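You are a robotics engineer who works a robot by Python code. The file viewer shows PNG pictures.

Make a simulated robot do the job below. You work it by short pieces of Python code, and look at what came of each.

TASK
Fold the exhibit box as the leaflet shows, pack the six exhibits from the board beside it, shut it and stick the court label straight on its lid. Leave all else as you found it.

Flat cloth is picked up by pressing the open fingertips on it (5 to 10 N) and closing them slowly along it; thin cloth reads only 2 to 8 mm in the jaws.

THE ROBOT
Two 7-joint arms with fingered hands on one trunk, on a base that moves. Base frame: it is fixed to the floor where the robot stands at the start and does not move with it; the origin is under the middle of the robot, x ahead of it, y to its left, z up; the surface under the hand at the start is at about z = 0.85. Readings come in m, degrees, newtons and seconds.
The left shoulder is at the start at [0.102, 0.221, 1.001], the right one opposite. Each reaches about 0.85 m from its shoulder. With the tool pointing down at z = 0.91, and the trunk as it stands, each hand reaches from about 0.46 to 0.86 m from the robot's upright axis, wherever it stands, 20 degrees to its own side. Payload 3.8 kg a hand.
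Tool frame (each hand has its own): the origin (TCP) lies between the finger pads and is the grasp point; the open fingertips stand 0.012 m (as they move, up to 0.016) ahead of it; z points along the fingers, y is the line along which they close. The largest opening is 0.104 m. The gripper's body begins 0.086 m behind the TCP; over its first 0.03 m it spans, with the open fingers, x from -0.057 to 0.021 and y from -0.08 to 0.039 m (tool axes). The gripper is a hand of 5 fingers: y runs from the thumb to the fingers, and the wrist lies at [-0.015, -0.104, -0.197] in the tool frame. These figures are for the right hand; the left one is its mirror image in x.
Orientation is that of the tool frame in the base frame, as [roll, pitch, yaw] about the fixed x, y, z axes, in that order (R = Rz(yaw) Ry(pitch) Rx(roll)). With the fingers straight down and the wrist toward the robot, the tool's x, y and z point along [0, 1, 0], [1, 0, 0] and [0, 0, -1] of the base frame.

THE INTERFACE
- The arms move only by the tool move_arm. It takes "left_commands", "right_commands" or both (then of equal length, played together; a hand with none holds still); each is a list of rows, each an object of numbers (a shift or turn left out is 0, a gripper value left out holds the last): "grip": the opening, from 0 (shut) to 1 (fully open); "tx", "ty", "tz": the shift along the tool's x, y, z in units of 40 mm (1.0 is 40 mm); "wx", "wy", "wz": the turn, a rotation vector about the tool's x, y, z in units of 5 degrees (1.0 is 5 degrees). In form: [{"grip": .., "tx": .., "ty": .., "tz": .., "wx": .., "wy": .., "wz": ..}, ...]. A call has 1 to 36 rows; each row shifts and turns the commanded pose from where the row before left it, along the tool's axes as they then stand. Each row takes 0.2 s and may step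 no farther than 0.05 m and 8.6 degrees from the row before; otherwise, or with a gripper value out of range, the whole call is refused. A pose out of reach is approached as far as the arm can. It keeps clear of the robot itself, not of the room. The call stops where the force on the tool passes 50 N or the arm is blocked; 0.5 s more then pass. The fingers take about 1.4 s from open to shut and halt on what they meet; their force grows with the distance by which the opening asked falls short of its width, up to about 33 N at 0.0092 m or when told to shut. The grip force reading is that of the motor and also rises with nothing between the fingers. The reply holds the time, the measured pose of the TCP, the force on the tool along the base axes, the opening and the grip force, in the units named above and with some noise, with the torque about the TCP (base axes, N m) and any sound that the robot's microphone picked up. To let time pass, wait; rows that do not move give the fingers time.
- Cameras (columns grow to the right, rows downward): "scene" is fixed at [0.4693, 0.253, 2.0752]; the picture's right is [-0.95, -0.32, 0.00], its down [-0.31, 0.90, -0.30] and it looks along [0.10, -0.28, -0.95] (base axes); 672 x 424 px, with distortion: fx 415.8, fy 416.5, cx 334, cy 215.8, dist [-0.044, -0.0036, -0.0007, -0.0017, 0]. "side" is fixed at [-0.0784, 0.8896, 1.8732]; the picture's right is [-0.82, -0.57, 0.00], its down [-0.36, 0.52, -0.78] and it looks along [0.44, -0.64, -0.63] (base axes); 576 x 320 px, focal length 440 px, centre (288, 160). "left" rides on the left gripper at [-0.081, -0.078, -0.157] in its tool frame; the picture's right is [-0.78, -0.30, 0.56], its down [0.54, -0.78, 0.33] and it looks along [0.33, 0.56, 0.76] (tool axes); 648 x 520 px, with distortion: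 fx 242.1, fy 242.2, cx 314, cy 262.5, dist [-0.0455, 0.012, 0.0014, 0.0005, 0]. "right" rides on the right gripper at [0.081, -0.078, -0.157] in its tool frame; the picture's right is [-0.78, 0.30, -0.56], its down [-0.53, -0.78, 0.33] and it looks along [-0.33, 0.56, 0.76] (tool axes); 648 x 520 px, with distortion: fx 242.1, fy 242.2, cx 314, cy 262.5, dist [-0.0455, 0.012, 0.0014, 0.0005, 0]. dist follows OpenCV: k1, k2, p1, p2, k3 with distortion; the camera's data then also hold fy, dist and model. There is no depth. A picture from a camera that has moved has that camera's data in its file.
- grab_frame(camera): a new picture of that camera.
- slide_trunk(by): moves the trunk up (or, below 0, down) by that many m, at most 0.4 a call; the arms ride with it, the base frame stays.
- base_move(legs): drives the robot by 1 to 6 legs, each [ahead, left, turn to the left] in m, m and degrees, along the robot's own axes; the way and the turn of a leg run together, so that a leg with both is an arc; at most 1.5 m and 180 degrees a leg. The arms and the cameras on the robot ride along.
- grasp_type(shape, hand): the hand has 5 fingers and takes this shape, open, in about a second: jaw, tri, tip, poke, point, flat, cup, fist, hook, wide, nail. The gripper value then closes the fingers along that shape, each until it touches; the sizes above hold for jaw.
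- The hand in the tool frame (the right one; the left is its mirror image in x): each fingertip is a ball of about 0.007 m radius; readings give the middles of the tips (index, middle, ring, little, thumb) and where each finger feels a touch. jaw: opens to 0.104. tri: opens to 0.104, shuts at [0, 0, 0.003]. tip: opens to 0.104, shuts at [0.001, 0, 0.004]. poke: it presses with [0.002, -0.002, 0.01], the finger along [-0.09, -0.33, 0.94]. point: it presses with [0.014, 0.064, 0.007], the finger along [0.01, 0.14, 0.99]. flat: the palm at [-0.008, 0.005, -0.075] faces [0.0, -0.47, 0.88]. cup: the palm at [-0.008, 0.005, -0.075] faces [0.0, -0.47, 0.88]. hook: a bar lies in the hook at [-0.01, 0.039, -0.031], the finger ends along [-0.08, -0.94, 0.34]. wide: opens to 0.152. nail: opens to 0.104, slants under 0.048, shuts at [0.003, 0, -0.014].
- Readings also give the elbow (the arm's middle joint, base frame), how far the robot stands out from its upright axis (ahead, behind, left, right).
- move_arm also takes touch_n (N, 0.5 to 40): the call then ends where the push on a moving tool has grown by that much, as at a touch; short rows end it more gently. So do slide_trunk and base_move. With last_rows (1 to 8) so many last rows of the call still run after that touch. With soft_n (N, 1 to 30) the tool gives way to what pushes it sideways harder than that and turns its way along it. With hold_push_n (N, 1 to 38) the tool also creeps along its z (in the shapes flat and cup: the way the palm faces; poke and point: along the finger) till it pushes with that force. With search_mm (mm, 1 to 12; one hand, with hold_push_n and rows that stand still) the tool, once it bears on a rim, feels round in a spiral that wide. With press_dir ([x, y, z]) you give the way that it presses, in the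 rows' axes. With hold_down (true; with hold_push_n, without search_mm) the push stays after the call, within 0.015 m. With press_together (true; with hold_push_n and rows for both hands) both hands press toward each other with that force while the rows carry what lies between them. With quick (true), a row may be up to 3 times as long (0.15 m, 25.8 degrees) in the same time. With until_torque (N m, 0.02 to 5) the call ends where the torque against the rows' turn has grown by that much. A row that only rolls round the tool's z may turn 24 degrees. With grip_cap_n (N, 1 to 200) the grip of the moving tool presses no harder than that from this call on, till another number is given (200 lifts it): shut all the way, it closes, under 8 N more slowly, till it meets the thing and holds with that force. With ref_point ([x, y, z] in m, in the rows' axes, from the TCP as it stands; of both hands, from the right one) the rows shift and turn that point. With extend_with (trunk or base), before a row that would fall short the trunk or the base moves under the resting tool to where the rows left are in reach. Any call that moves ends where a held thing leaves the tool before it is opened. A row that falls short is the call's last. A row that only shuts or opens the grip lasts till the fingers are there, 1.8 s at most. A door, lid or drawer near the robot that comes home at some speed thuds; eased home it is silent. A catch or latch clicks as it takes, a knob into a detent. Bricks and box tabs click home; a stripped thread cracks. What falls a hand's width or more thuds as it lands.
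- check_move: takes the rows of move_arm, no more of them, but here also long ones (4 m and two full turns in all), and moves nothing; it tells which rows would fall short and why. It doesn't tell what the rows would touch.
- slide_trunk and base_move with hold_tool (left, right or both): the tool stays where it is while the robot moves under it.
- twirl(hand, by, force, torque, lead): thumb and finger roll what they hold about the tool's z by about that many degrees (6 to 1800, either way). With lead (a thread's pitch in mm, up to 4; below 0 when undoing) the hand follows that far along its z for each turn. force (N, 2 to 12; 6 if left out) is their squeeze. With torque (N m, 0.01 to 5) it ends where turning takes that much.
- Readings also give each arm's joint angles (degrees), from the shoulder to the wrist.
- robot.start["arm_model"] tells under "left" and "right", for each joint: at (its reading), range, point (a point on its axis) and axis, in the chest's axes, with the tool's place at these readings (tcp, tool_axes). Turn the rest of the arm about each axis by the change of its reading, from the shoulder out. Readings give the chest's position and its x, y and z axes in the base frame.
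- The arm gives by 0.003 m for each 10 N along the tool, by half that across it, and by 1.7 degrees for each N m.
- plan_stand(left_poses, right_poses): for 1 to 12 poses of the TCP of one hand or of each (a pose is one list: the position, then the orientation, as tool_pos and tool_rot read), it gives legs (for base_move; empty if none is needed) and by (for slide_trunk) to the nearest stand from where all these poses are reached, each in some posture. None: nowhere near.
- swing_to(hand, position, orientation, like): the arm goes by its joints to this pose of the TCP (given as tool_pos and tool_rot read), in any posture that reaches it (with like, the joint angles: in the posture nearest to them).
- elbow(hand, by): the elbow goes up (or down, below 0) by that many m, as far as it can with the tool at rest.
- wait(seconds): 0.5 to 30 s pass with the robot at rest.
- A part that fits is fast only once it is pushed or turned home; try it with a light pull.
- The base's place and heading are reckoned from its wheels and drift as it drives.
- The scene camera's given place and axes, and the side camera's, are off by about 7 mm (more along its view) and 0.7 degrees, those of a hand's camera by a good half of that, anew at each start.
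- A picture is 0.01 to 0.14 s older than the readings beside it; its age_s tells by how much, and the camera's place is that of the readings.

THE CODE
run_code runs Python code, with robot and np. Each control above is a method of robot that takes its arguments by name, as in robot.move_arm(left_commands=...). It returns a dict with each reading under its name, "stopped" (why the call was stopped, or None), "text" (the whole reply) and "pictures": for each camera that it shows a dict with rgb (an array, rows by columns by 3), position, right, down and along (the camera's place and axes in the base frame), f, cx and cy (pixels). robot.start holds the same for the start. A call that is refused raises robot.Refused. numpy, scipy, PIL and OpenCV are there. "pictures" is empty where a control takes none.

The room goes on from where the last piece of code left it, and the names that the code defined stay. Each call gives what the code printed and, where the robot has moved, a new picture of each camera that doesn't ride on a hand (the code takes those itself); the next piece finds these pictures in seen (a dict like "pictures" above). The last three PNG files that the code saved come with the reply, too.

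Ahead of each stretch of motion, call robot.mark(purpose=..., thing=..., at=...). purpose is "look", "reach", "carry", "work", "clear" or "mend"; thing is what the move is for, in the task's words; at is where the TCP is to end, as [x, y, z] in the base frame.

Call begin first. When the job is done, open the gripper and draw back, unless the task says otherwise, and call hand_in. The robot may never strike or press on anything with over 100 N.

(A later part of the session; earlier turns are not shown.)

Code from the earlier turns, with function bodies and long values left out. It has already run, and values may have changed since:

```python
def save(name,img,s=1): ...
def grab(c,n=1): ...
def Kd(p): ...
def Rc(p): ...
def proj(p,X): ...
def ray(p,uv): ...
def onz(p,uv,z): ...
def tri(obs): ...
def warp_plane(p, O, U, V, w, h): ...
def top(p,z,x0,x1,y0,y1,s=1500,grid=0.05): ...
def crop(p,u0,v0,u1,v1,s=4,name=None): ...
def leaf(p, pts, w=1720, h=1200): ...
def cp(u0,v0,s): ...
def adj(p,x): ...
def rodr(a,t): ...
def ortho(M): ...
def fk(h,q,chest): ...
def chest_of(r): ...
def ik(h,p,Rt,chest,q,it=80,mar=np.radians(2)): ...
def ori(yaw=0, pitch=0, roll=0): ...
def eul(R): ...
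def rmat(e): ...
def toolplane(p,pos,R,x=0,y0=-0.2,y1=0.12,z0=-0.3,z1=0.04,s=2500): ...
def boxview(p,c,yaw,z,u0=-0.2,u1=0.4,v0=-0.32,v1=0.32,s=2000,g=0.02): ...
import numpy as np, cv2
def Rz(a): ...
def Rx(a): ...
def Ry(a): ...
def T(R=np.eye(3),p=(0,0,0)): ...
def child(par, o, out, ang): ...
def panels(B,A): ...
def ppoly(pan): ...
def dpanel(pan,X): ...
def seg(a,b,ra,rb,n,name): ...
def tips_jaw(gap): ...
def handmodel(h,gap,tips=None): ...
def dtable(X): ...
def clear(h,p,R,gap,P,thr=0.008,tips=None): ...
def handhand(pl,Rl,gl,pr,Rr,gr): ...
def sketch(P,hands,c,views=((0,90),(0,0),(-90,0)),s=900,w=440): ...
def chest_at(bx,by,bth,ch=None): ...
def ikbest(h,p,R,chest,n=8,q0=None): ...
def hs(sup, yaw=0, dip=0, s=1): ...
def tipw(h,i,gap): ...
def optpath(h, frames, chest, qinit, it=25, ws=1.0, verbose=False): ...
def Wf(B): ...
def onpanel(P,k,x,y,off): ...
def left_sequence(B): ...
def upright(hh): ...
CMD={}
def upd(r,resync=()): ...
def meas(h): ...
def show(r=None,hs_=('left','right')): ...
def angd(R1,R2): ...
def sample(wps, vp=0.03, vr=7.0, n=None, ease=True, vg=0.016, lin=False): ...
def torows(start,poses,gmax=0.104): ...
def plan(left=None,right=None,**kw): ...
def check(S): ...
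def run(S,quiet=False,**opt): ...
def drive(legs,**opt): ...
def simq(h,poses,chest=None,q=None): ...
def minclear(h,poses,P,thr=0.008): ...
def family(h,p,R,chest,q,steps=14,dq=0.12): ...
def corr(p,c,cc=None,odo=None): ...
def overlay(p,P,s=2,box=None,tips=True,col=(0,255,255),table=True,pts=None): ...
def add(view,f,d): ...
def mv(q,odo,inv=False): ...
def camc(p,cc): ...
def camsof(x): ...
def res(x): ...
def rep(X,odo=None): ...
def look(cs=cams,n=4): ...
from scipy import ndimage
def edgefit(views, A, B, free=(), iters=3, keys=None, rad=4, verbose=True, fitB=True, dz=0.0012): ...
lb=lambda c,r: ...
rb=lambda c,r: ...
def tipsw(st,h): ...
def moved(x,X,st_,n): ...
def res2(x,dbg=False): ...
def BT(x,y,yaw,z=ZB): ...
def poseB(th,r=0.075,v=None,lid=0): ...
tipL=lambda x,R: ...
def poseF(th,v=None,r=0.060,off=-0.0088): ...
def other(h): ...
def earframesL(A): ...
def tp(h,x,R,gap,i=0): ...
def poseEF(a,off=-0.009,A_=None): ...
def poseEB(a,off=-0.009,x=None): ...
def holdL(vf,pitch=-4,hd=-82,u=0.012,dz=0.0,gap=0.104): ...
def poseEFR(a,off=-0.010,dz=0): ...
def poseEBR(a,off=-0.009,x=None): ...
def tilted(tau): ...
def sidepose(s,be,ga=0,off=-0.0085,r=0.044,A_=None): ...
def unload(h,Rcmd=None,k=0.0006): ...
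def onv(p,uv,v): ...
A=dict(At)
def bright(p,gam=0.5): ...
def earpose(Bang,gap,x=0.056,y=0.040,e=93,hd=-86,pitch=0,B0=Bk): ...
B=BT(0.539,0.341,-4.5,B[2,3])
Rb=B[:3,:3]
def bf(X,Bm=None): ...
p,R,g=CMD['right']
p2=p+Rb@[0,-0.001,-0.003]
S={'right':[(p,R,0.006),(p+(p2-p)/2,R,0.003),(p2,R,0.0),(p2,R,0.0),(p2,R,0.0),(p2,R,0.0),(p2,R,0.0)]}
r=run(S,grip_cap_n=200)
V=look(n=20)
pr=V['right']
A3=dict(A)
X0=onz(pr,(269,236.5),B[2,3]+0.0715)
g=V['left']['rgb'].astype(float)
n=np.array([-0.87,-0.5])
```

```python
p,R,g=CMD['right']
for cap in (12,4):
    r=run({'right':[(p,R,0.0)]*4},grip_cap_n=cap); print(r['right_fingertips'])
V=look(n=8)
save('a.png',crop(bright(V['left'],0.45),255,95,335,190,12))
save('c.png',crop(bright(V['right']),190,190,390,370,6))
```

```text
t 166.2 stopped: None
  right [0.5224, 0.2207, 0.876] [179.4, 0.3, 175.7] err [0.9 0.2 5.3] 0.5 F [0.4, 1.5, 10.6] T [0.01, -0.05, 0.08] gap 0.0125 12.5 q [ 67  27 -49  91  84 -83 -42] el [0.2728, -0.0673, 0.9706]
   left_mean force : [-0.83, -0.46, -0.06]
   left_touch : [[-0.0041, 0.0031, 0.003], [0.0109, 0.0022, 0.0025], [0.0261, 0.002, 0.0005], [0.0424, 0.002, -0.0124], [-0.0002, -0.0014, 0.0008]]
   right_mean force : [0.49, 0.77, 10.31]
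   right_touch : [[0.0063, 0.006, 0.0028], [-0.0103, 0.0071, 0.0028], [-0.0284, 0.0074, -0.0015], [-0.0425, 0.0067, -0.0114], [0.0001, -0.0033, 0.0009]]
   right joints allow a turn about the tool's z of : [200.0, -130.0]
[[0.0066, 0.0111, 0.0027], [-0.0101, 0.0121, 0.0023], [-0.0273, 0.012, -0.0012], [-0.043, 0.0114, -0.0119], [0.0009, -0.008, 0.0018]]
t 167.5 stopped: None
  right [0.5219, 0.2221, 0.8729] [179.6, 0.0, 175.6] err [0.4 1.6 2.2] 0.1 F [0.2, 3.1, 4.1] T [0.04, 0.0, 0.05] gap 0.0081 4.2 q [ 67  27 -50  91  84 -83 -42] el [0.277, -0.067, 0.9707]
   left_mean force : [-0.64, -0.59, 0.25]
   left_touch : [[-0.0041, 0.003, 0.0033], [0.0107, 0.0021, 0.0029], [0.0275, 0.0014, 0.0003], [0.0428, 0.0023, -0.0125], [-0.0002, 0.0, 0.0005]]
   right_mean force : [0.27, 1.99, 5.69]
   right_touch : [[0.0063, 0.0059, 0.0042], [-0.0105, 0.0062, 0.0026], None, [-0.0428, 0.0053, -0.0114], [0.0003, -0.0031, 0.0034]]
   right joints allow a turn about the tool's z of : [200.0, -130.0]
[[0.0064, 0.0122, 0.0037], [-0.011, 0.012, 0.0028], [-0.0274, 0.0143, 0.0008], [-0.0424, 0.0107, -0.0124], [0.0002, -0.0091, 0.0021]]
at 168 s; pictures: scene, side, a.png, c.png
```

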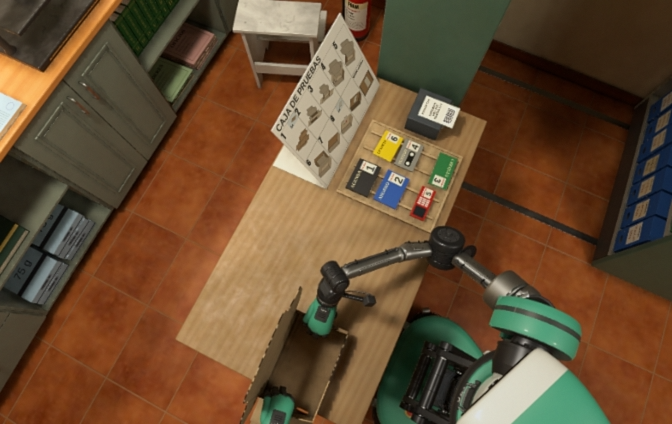

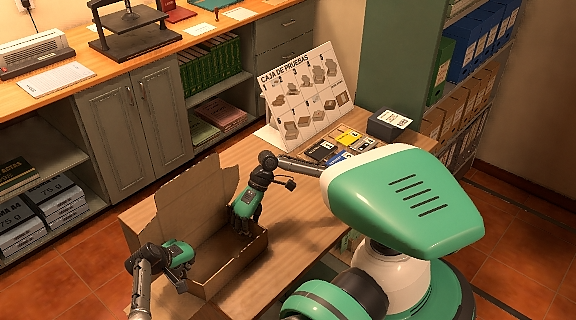

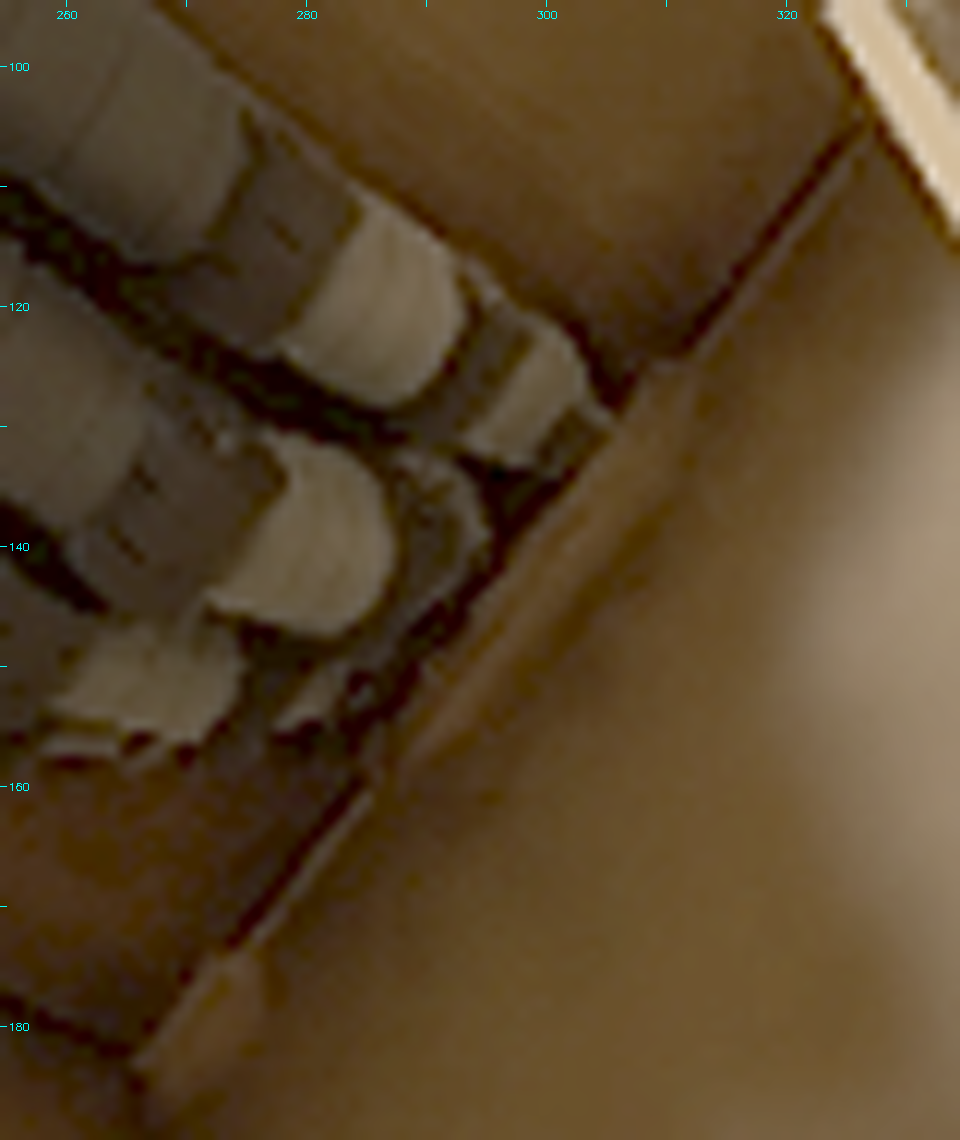

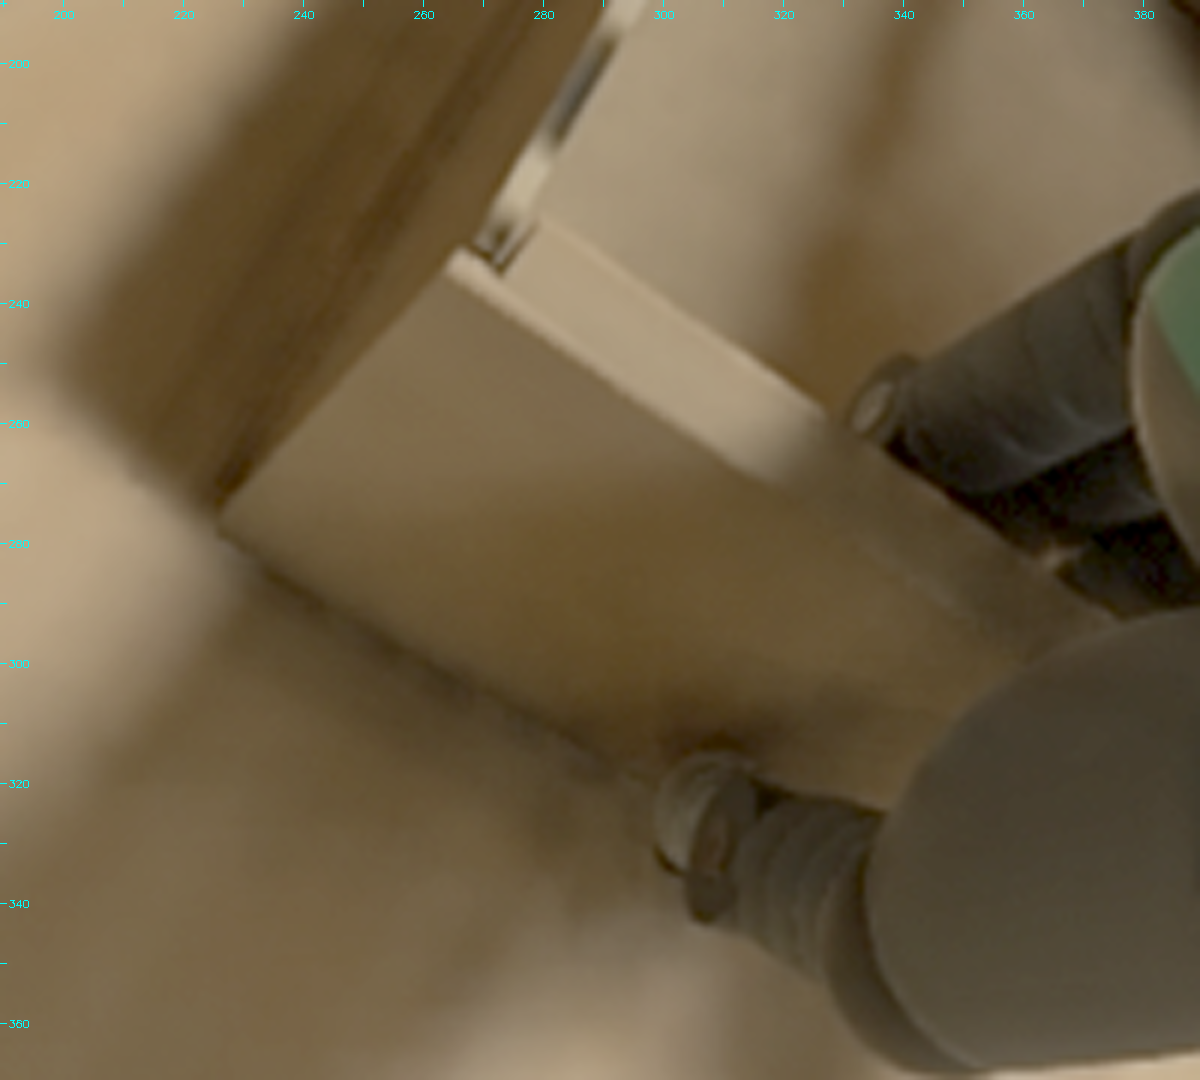

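```python
p,R,g=CMD['right']
p2=p+Rb@[0,0.003,0.003]
S={'right':[(p+(p2-p)*t,R,g_) for t,g_ in ((0.3,0.011),(0.6,0.0145),(1,0.018),(1,0.022),(1,0.022))]}
r=run(S); print(r['right_fingertips'])
V=look(n=8)
save('a.png',crop(bright(V['left'],0.45),255,95,335,190,12))
save('c.png',crop(bright(V['right']),190,190,390,370,6))
```

```text
t 169.4 stopped: None
  right [0.523, 0.2227, 0.8729] [179.7, -0.3, 175.5] err [ 1.3 -0.8 -0.8] 0.3 F [0.2, 1.1, 0.4] T [0.02, 0.01, 0.03] gap 0.024 0.1 q [ 67  27 -50  91  84 -83 -42] el [0.2733, -0.0682, 0.969]
   left_mean force : [-0.32, -0.42, 1.01]
   left_touch : [[-0.0083, 0.0025, 0.0028], [0.01, 0.0018, 0.0018], [0.0269, 0.0017, -0.0003], [0.0429, 0.0025, -0.012], [-0.0005, -0.0012, 0.0015]]
   right_mean force : [-0.18, 0.99, 0.55]
   right_touch : [[0.0052, 0.0136, 0.0058], [-0.0107, 0.0128, 0.005], None, None, None]
   right joints allow a turn about the tool's z of : [200.0, -130.0]
[[0.0062, 0.019, 0.0044], [-0.0109, 0.0186, 0.0039], [-0.028, 0.018, -0.0007], [-0.0431, 0.0219, -0.012], [0.0001, -0.0189, 0.0029]]
at 169 s; pictures: scene, side, a.png, c.png
```

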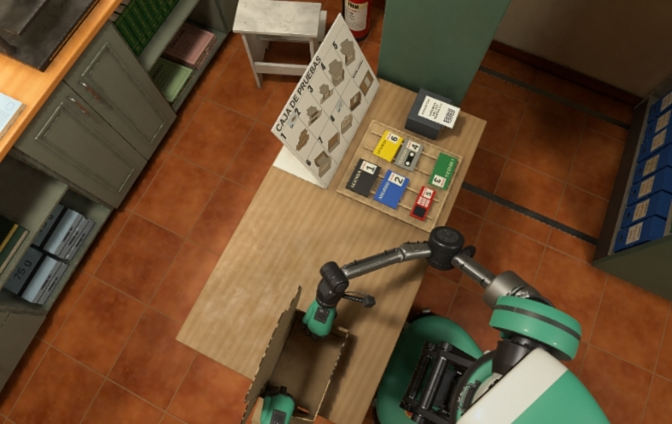

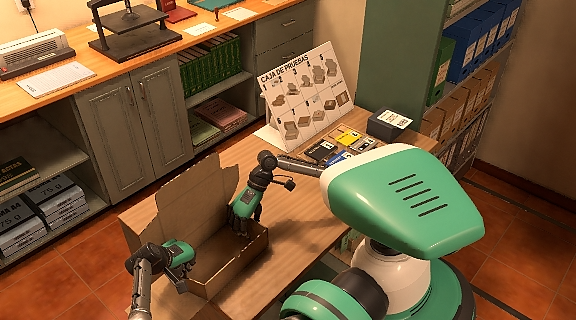

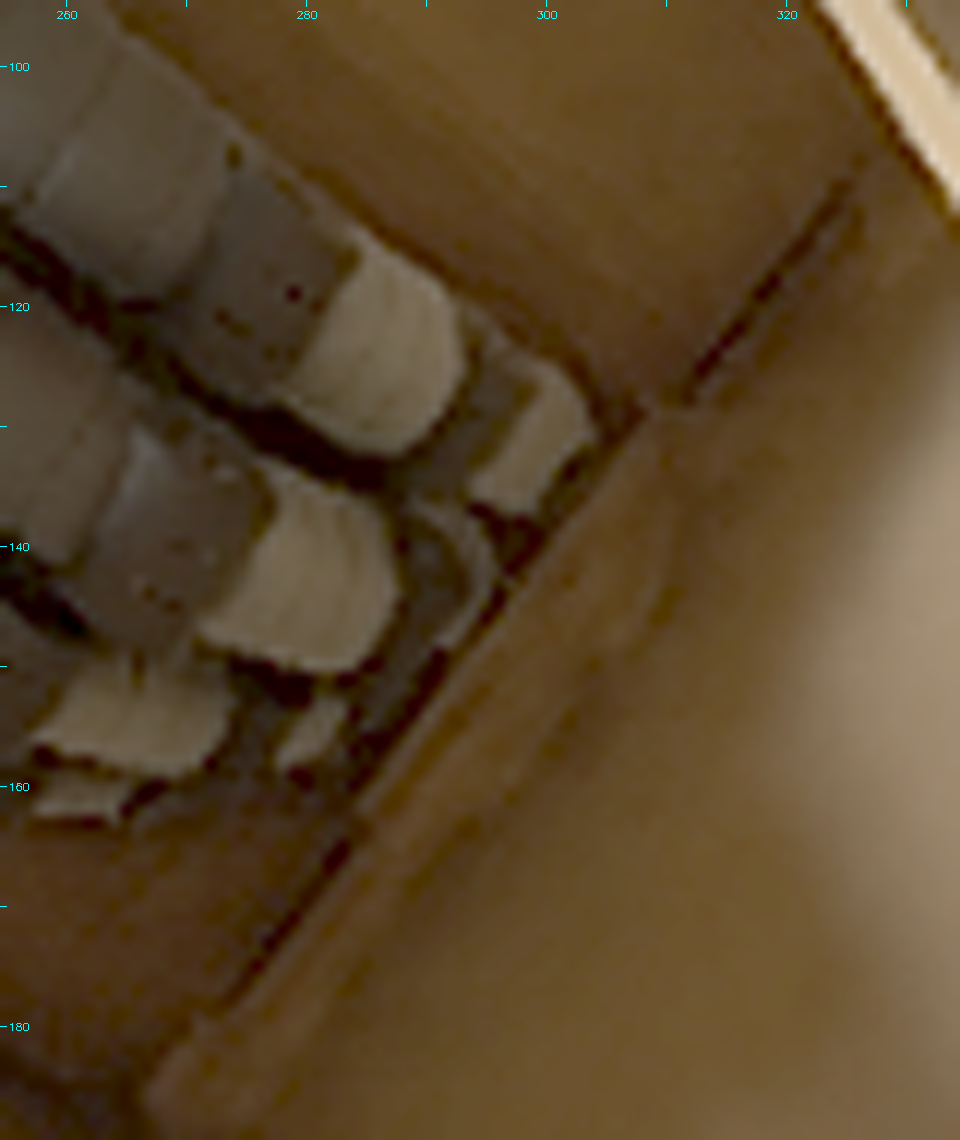

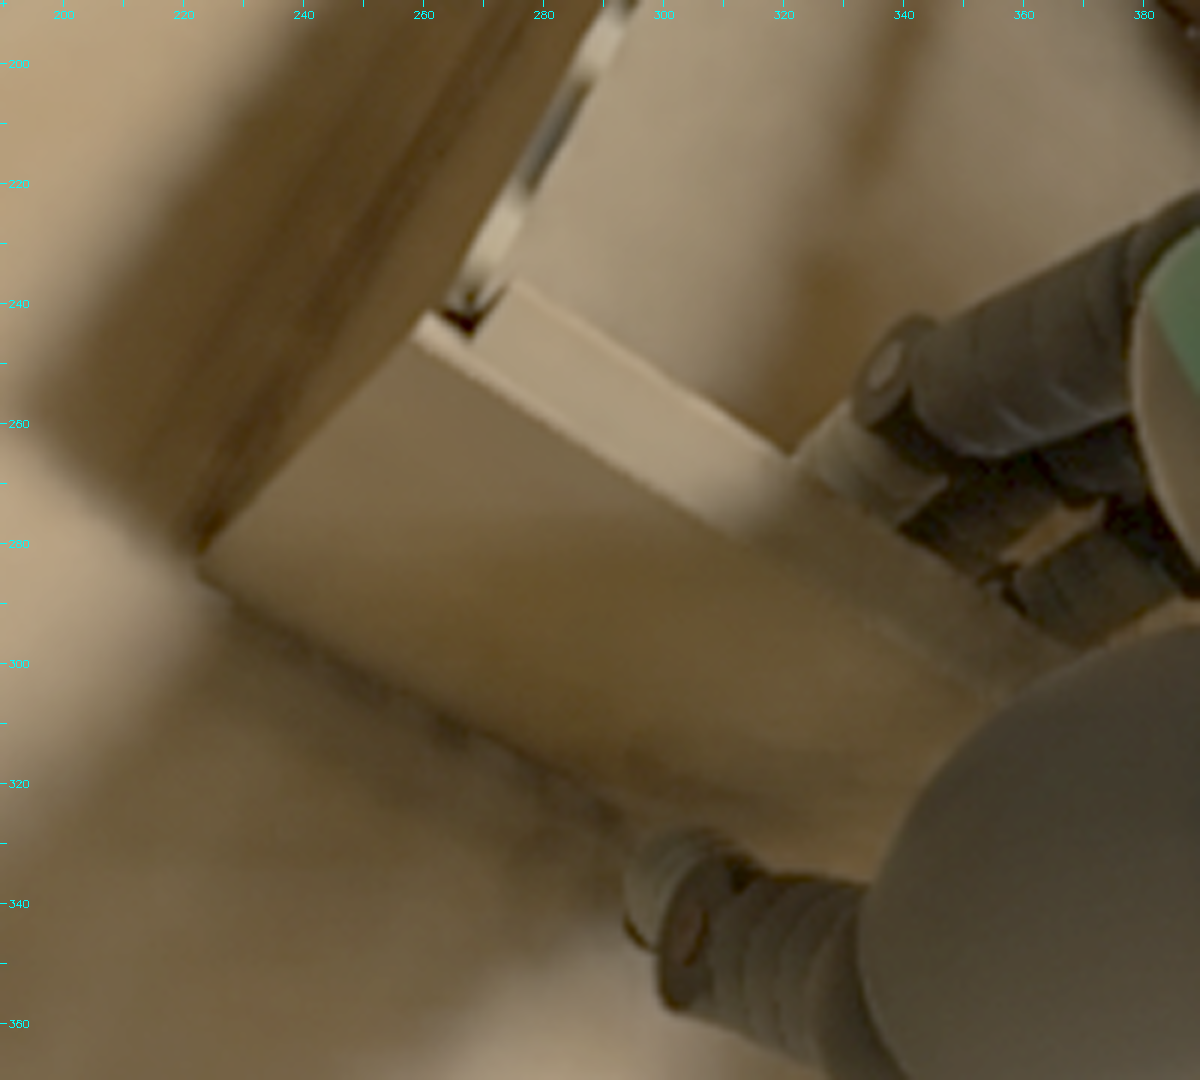

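```python
V=look(n=20); pl=V['left']; pr=V['right']
save('a.png',crop(bright(pl,0.6),255,20,315,80,18))
save('b.png',crop(bright(pl,0.6),195,125,255,185,18))
save('c.png',crop(bright(pl,0.5),100,0,480,380,3))
```

```text
at 169 s; pictures: a.png, b.png, c.png
```

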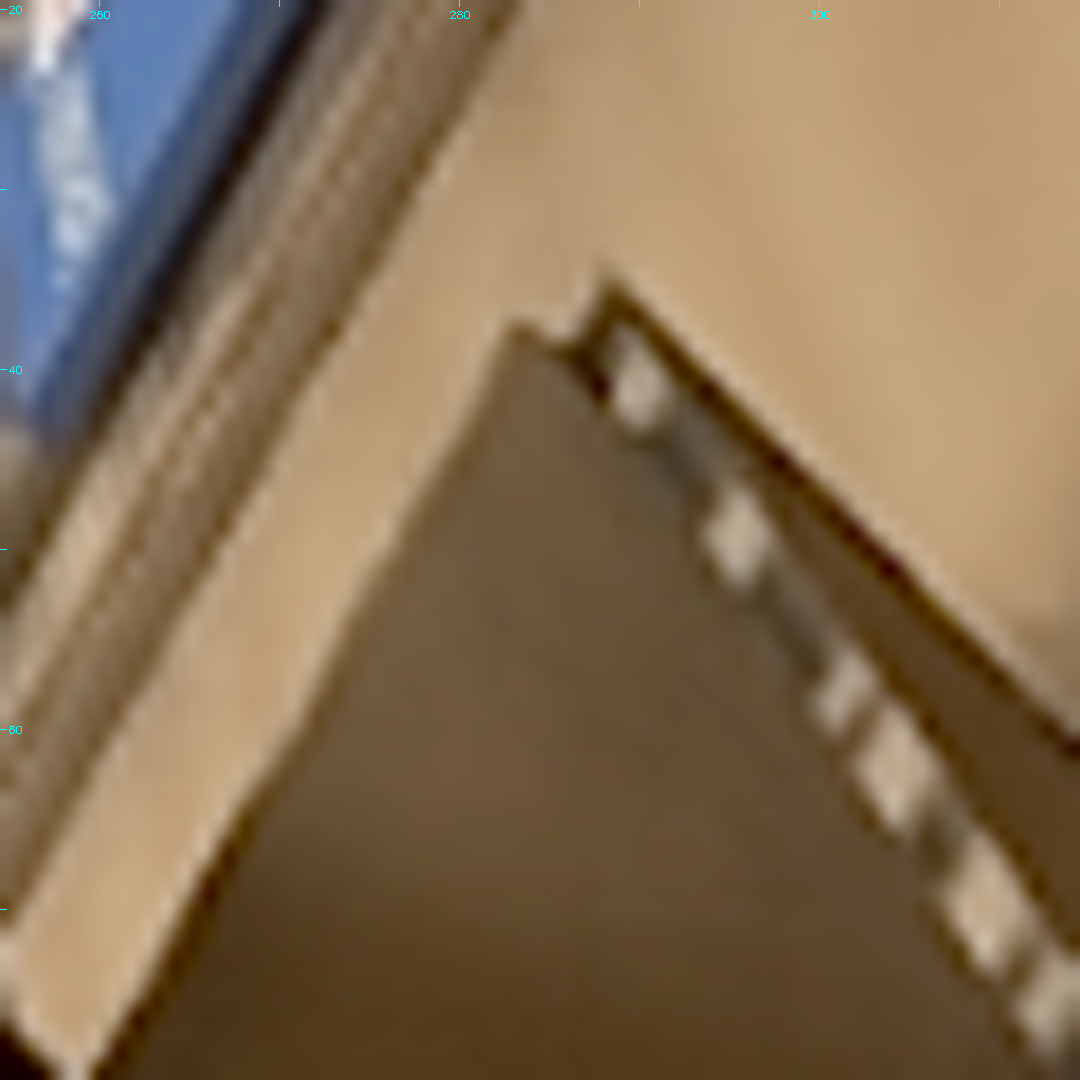

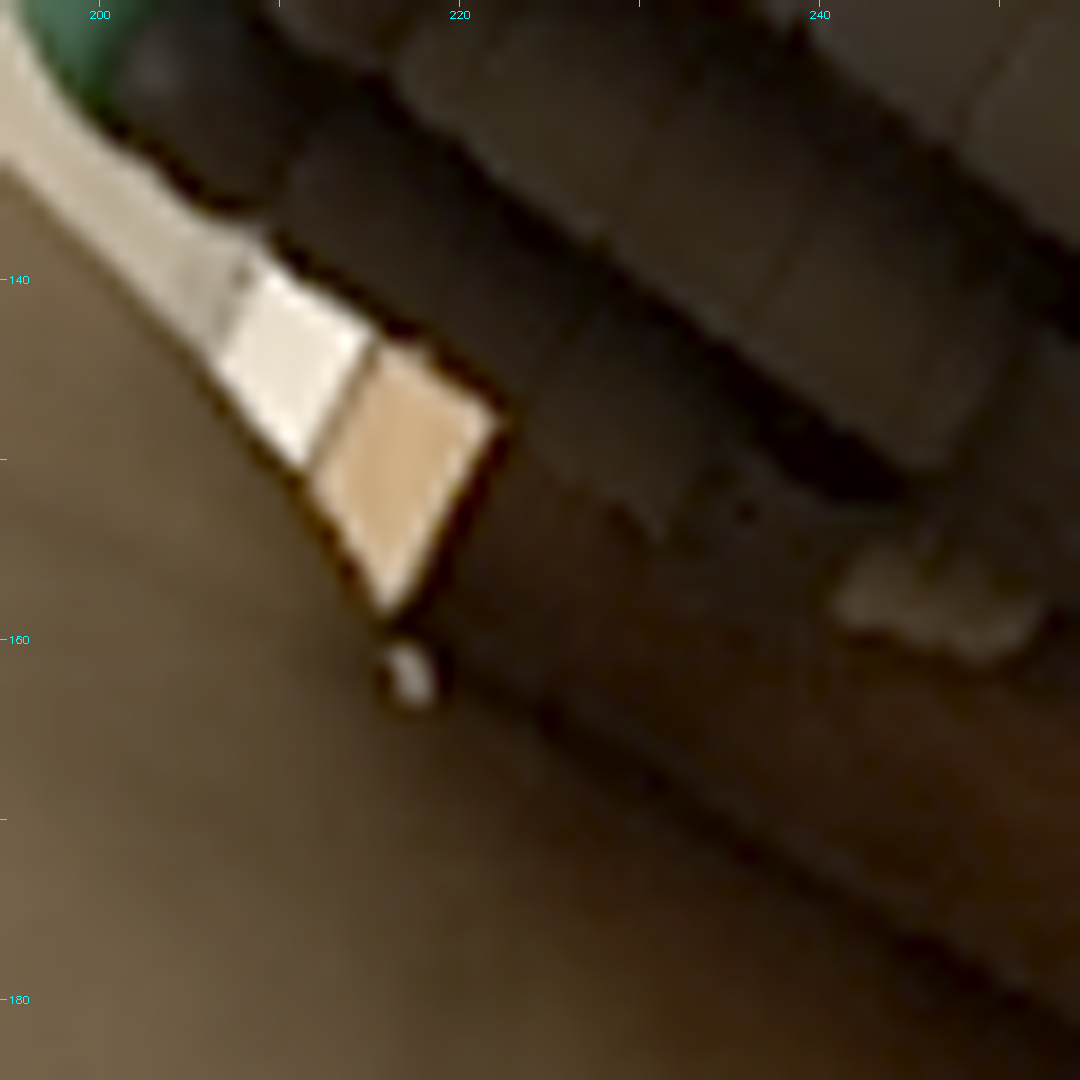

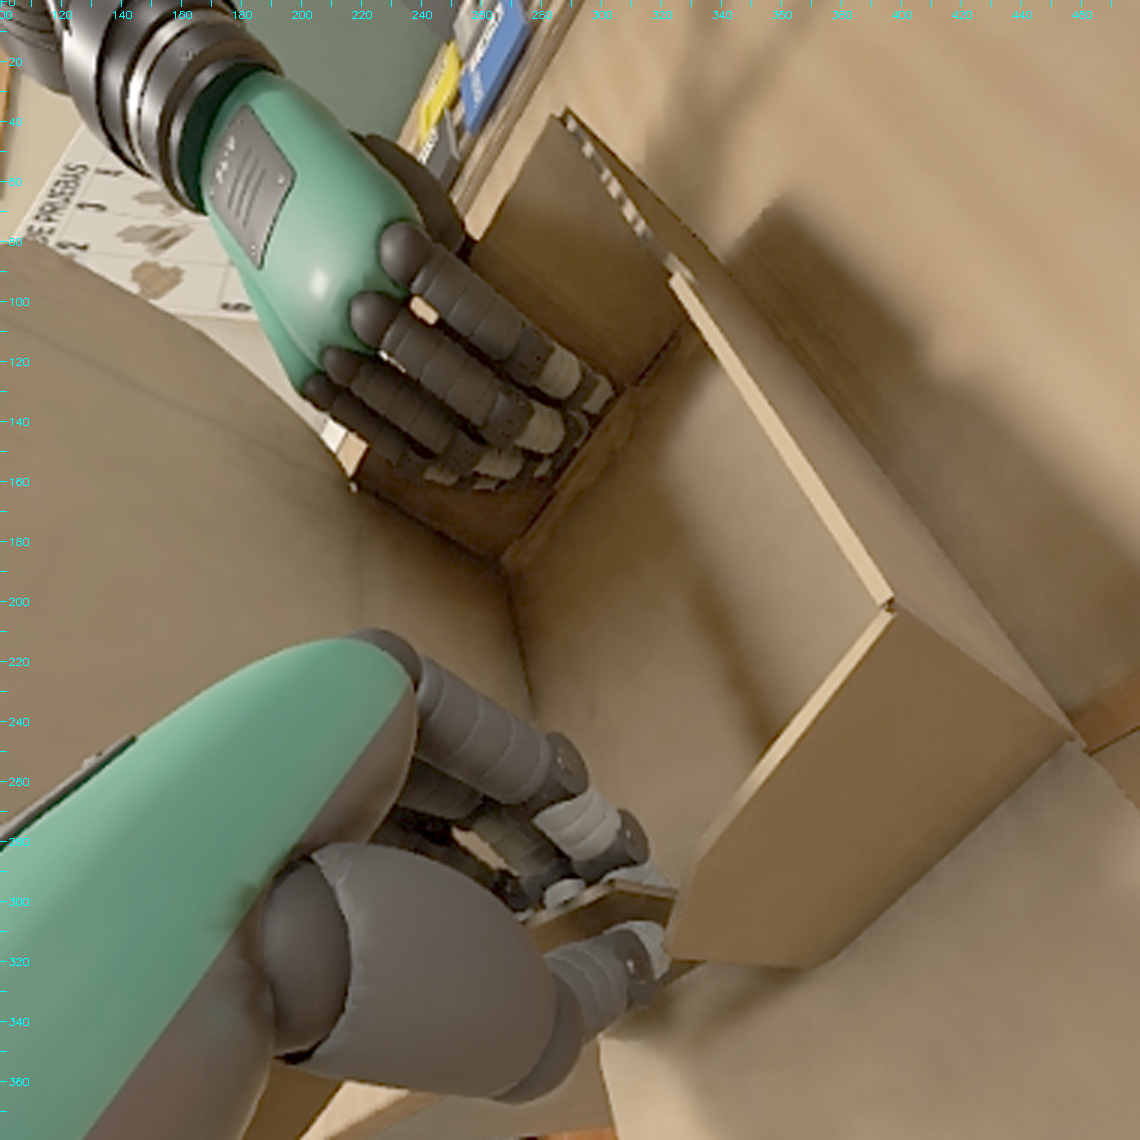

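```python
B=BT(0.5382,0.3415,-4.7,B[2,3]); W=Wf(B); Rb=B[:3,:3]
def pinchpose(s,pitch,z,gap,v=0.1195,u=-0.008): return (W(u,s*v,z),Rb@ori(-s*90,pitch),gap)
print(bf(meas('right')[0]))
P=panels(B,dict(A,sR=90,iR=180))
for pitch in (22,28,34):
    for z in (0.04,0.034,0.028,0.022):
        print(pitch,z,[c for c in clear('right',*pinchpose(-1,pitch,z,0.01),P,0.006) if 'tip' not in c[2] and c[1] in('pR','table')])
wps=[pinchpose(-1,14,0.032,0.018),pinchpose(-1,28,0.038,0.011),pinchpose(-1,28,0.022,0.011)]
S=plan(right=wps,vp=0.006,vr=5); check(S)
for x in simq('right',wps): print(x)
save('a.png',sketch(P,[('right',)+pinchpose(-1,28,0.03,0.01)],W(0,-0.13,0.06),views=((0,0),),s=2500,w=800))
```

```text
[-0.00541459 -0.11964599  0.0212    ]
22 0.04 [(-4.4, 'pR', 'little'), (-0.3, 'pR', 'index'), (1.4, 'pR', 'ring'), (1.9, 'pR', 'middle')]
22 0.034 [(-5.5, 'pR', 'little'), (-0.7, 'pR', 'index'), (1.6, 'pR', 'ring'), (2.1, 'pR', 'middle')]
22 0.028 [(-6.4, 'pR', 'little'), (-0.9, 'pR', 'index'), (1.4, 'pR', 'ring'), (2.5, 'pR', 'middle')]
22 0.022 [(-7.2, 'pR', 'little'), (-4.4, 'pR', 'index'), (-1.7, 'pR', 'middle'), (-0.5, 'pR', 'ring')]
28 0.04 [(-7.4, 'pR', 'little'), (-3.7, 'pR', 'index'), (-1.5, 'pR', 'ring'), (-1.4, 'pR', 'middle')]
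28 0.034 [(-8.8, 'pR', 'little'), (-4.6, 'pR', 'index'), (-2.3, 'pR', 'ring'), (-1.8, 'pR', 'middle')]
28 0.028 [(-8.9, 'pR', 'little'), (-4.9, 'pR', 'index'), (-3.2, 'pR', 'ring'), (-1.7, 'pR', 'middle')]
28 0.022 [(-8.5, 'pR', 'little'), (-4.9, 'pR', 'index'), (-3.7, 'pR', 'ring'), (-3.6, 'pR', 'middle')]
34 0.04 [(-8.1, 'pR', 'little'), (-6.9, 'pR', 'index'), (-4.6, 'pR', 'middle'), (-4.2, 'pR', 'ring')]
34 0.034 [(-8.9, 'pR', 'little'), (-7.4, 'pR', 'index'), (-6.2, 'pR', 'ring'), (-5.0, 'pR', 'middle')]
34 0.028 [(-8.9, 'pR', 'little'), (-7.7, 'pR', 'ring'), (-6.4, 'pR', 'index'), (-5.2, 'pR', 'middle')]
34 0.022 [(-8.7, 'pR', 'little'), (-7.9, 'pR', 'ring'), (-7.6, 'pR', 'index'), (-7.3, 'pR', 'middle')]
check 10 rows: every row is in reach
right fingertips at the last pose, as now bent (base frame): [[0.517, 0.242, 0.88], [0.534, 0.24, 0.88], [0.55, 0.237, 0.883], [0.565, 0.232, 0.895], [0.52, 0.207, 0.863]]
(array([ 60,  30, -43,  92,  92, -77, -49]), np.float64(0.1), np.float64(0.0), array([ 0.25, -0.08,  0.95]))
(array([ 52,  30, -36,  91, 102, -72, -58]), np.float64(0.1), np.float64(0.0), array([ 0.23, -0.08,  0.93]))
(array([ 51,  30, -36,  90, 102, -72, -60]), np.float64(0.0), np.float64(0.0), array([ 0.22, -0.08,  0.92]))
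at 169 s; pictures: scene, side, a.png
```

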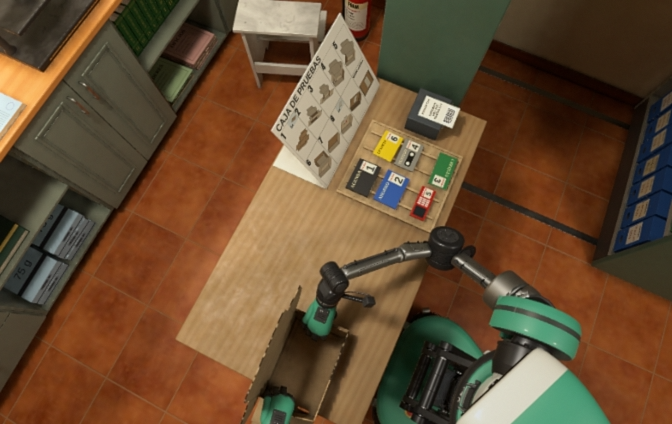

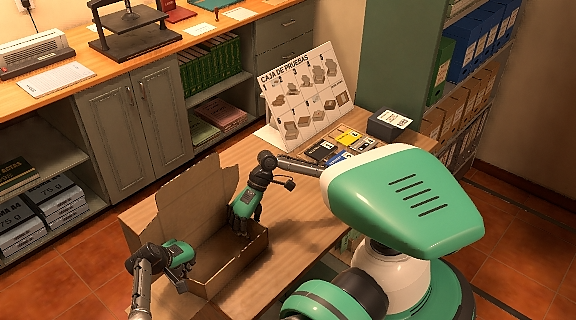

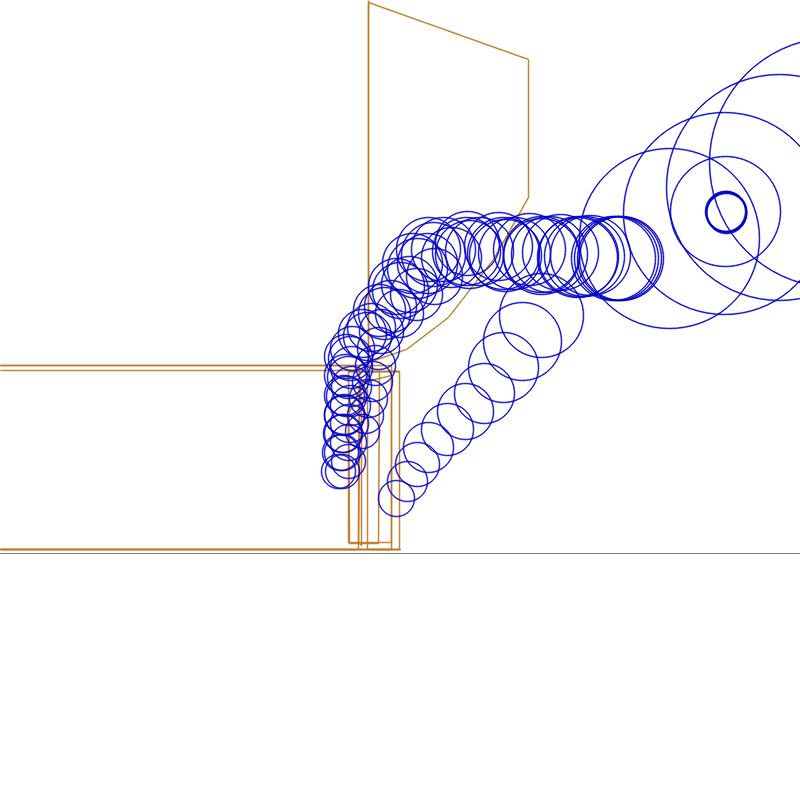

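```python
upd(r,('right',))
wps=[pinchpose(-1,13,0.030,0.020,v=0.1185),pinchpose(-1,25,0.036,0.012,v=0.119)]
robot.mark(purpose='work',thing='tabs of the right inner flap',at=[float(x) for x in pinchpose(-1,25,0.021,0)[0]])
S=plan(right=wps,vp=0.006,vr=5)
r=run(S,grip_cap_n=10); print(r['left_force'],r['right_fingertips'])
V=look(n=8)
save('a.png',crop(bright(V['left'],0.55),200,20,340,200,6))
save('c.png',crop(bright(V['right']),190,170,410,390,5))
```

```text
t 171.2 stopped: None
  right [0.5199, 0.2232, 0.8876] [156.0, 0.0, 175.7] err [-0.6 -0.4 -0.1] 1.1 F [-2.1, -0.8, -2.5] T [-0.42, 0.14, 0.34] gap 0.0167 10.3 q [ 54  30 -37  92  99 -74 -56] el [0.2317, -0.0794, 0.9287]
   left_touch : [[-0.0092, 0.0027, 0.0034], [0.0092, 0.0017, 0.0024], [0.0265, 0.0019, 0.0006], None, [-0.0021, -0.001, 0.0004]]
   right_touch : [[0.0061, 0.0067, 0.0005], [-0.0105, 0.0074, 0.001], None, [-0.048, 0.0235, -0.0405], [0.0008, -0.0088, 0.0052]]
   right joints allow a turn about the tool's z of : [200.0, -130.0]
[1.2, 0.8, 0.6] [[0.0059, 0.0124, 0.0032], [-0.011, 0.0128, 0.0029], [-0.0273, 0.0153, 0.0002], [-0.0424, 0.0183, -0.0122], [0.0008, -0.0146, 0.0023]]
at 171 s; pictures: scene, side, a.png, c.png
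```

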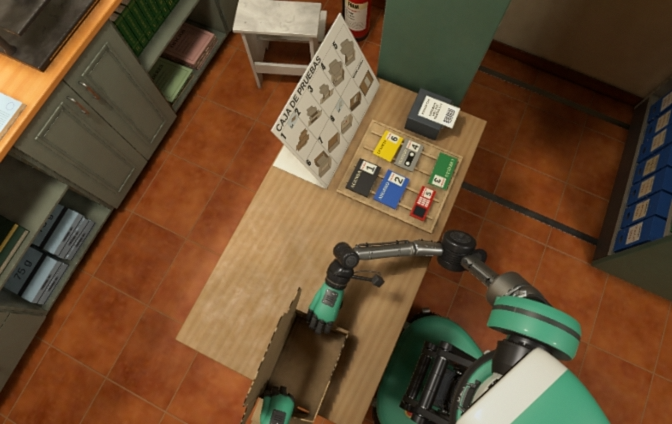

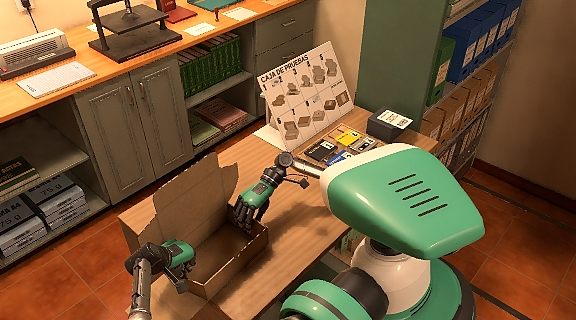

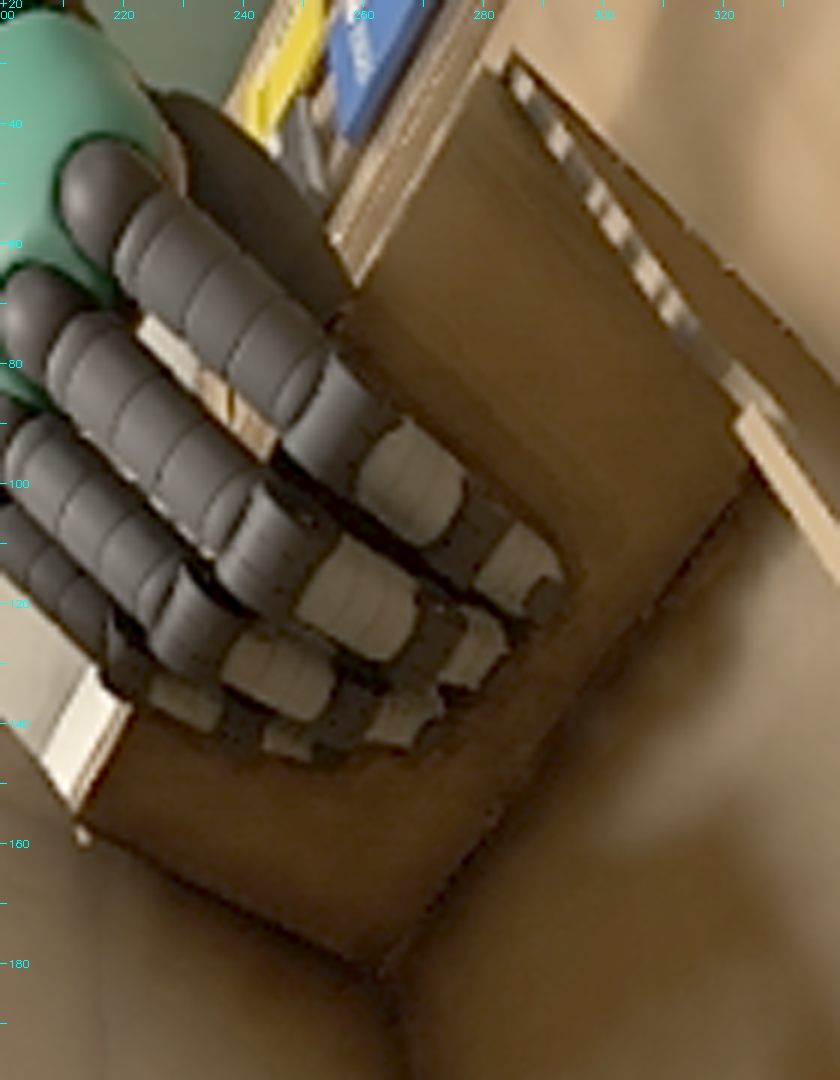

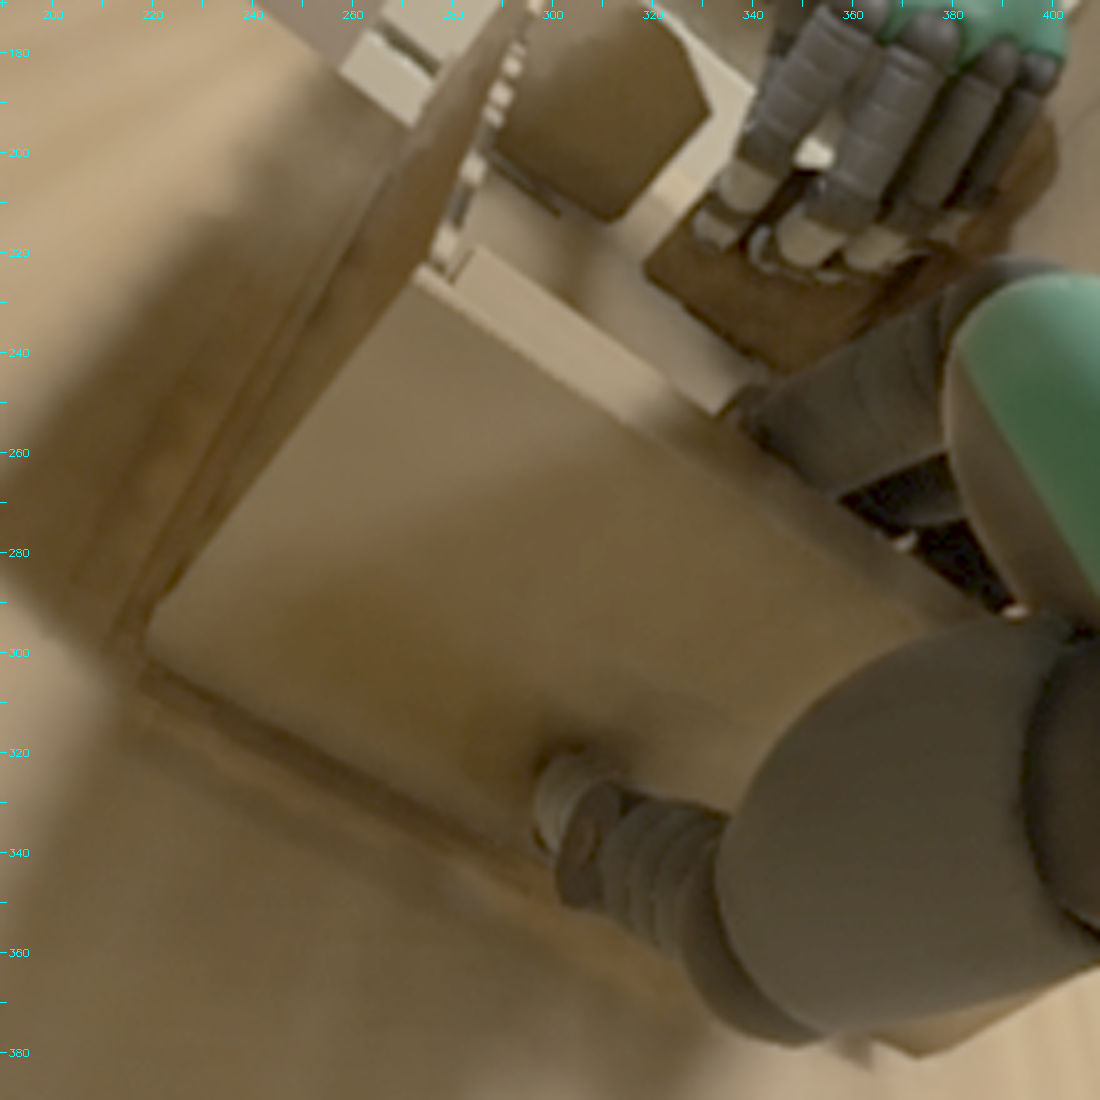

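```python
S=plan(right=[pinchpose(-1,26,0.017,0.008,v=0.119)],vp=0.003,vr=5,vg=0.004)
r=run(S,touch_n=18); print(r['left_force'],r['right_fingertips']); print(bf(meas('right')[0]))
V=look(n=8)
save('a.png',crop(bright(V['left'],0.55),200,20,340,200,6))
save('c.png',crop(bright(V['right']),190,170,410,390,5))
```

```text
t 173.3 stopped: None
  right [0.5188, 0.2219, 0.877] [154.5, 0.8, 175.9] err [-1.7 -1.7  8.3] 1.1 F [-1.0, -2.8, 13.5] T [-0.63, -0.04, 0.39] gap 0.018 10.4 q [ 52  30 -36  91  99 -73 -58] el [0.2284, -0.0823, 0.925]
   left_touch : [[-0.0091, 0.0028, 0.002], [0.01, 0.0014, 0.0018], [0.0266, 0.0016, -0.0002], None, [-0.0026, -0.0012, 0.0014]]
   right_touch : [[0.0093, 0.0234, -0.0434], [-0.0112, 0.0075, 0.0003], None, [-0.0477, 0.0242, -0.0414], [0.0005, -0.0073, 0.0037]]
   right joints allow a turn about the tool's z of : [200.0, -130.0]
[3.3, 0.0, 1.7] [[0.0059, 0.0124, 0.0032], [-0.0113, 0.0128, 0.0014], [-0.0273, 0.0153, 0.0002], [-0.0431, 0.0186, -0.0125], [0.0012, -0.0117, 0.0019]]
[-0.00953492 -0.12078744  0.0253    ]
at 173 s; pictures: scene, side, a.png, c.png
```

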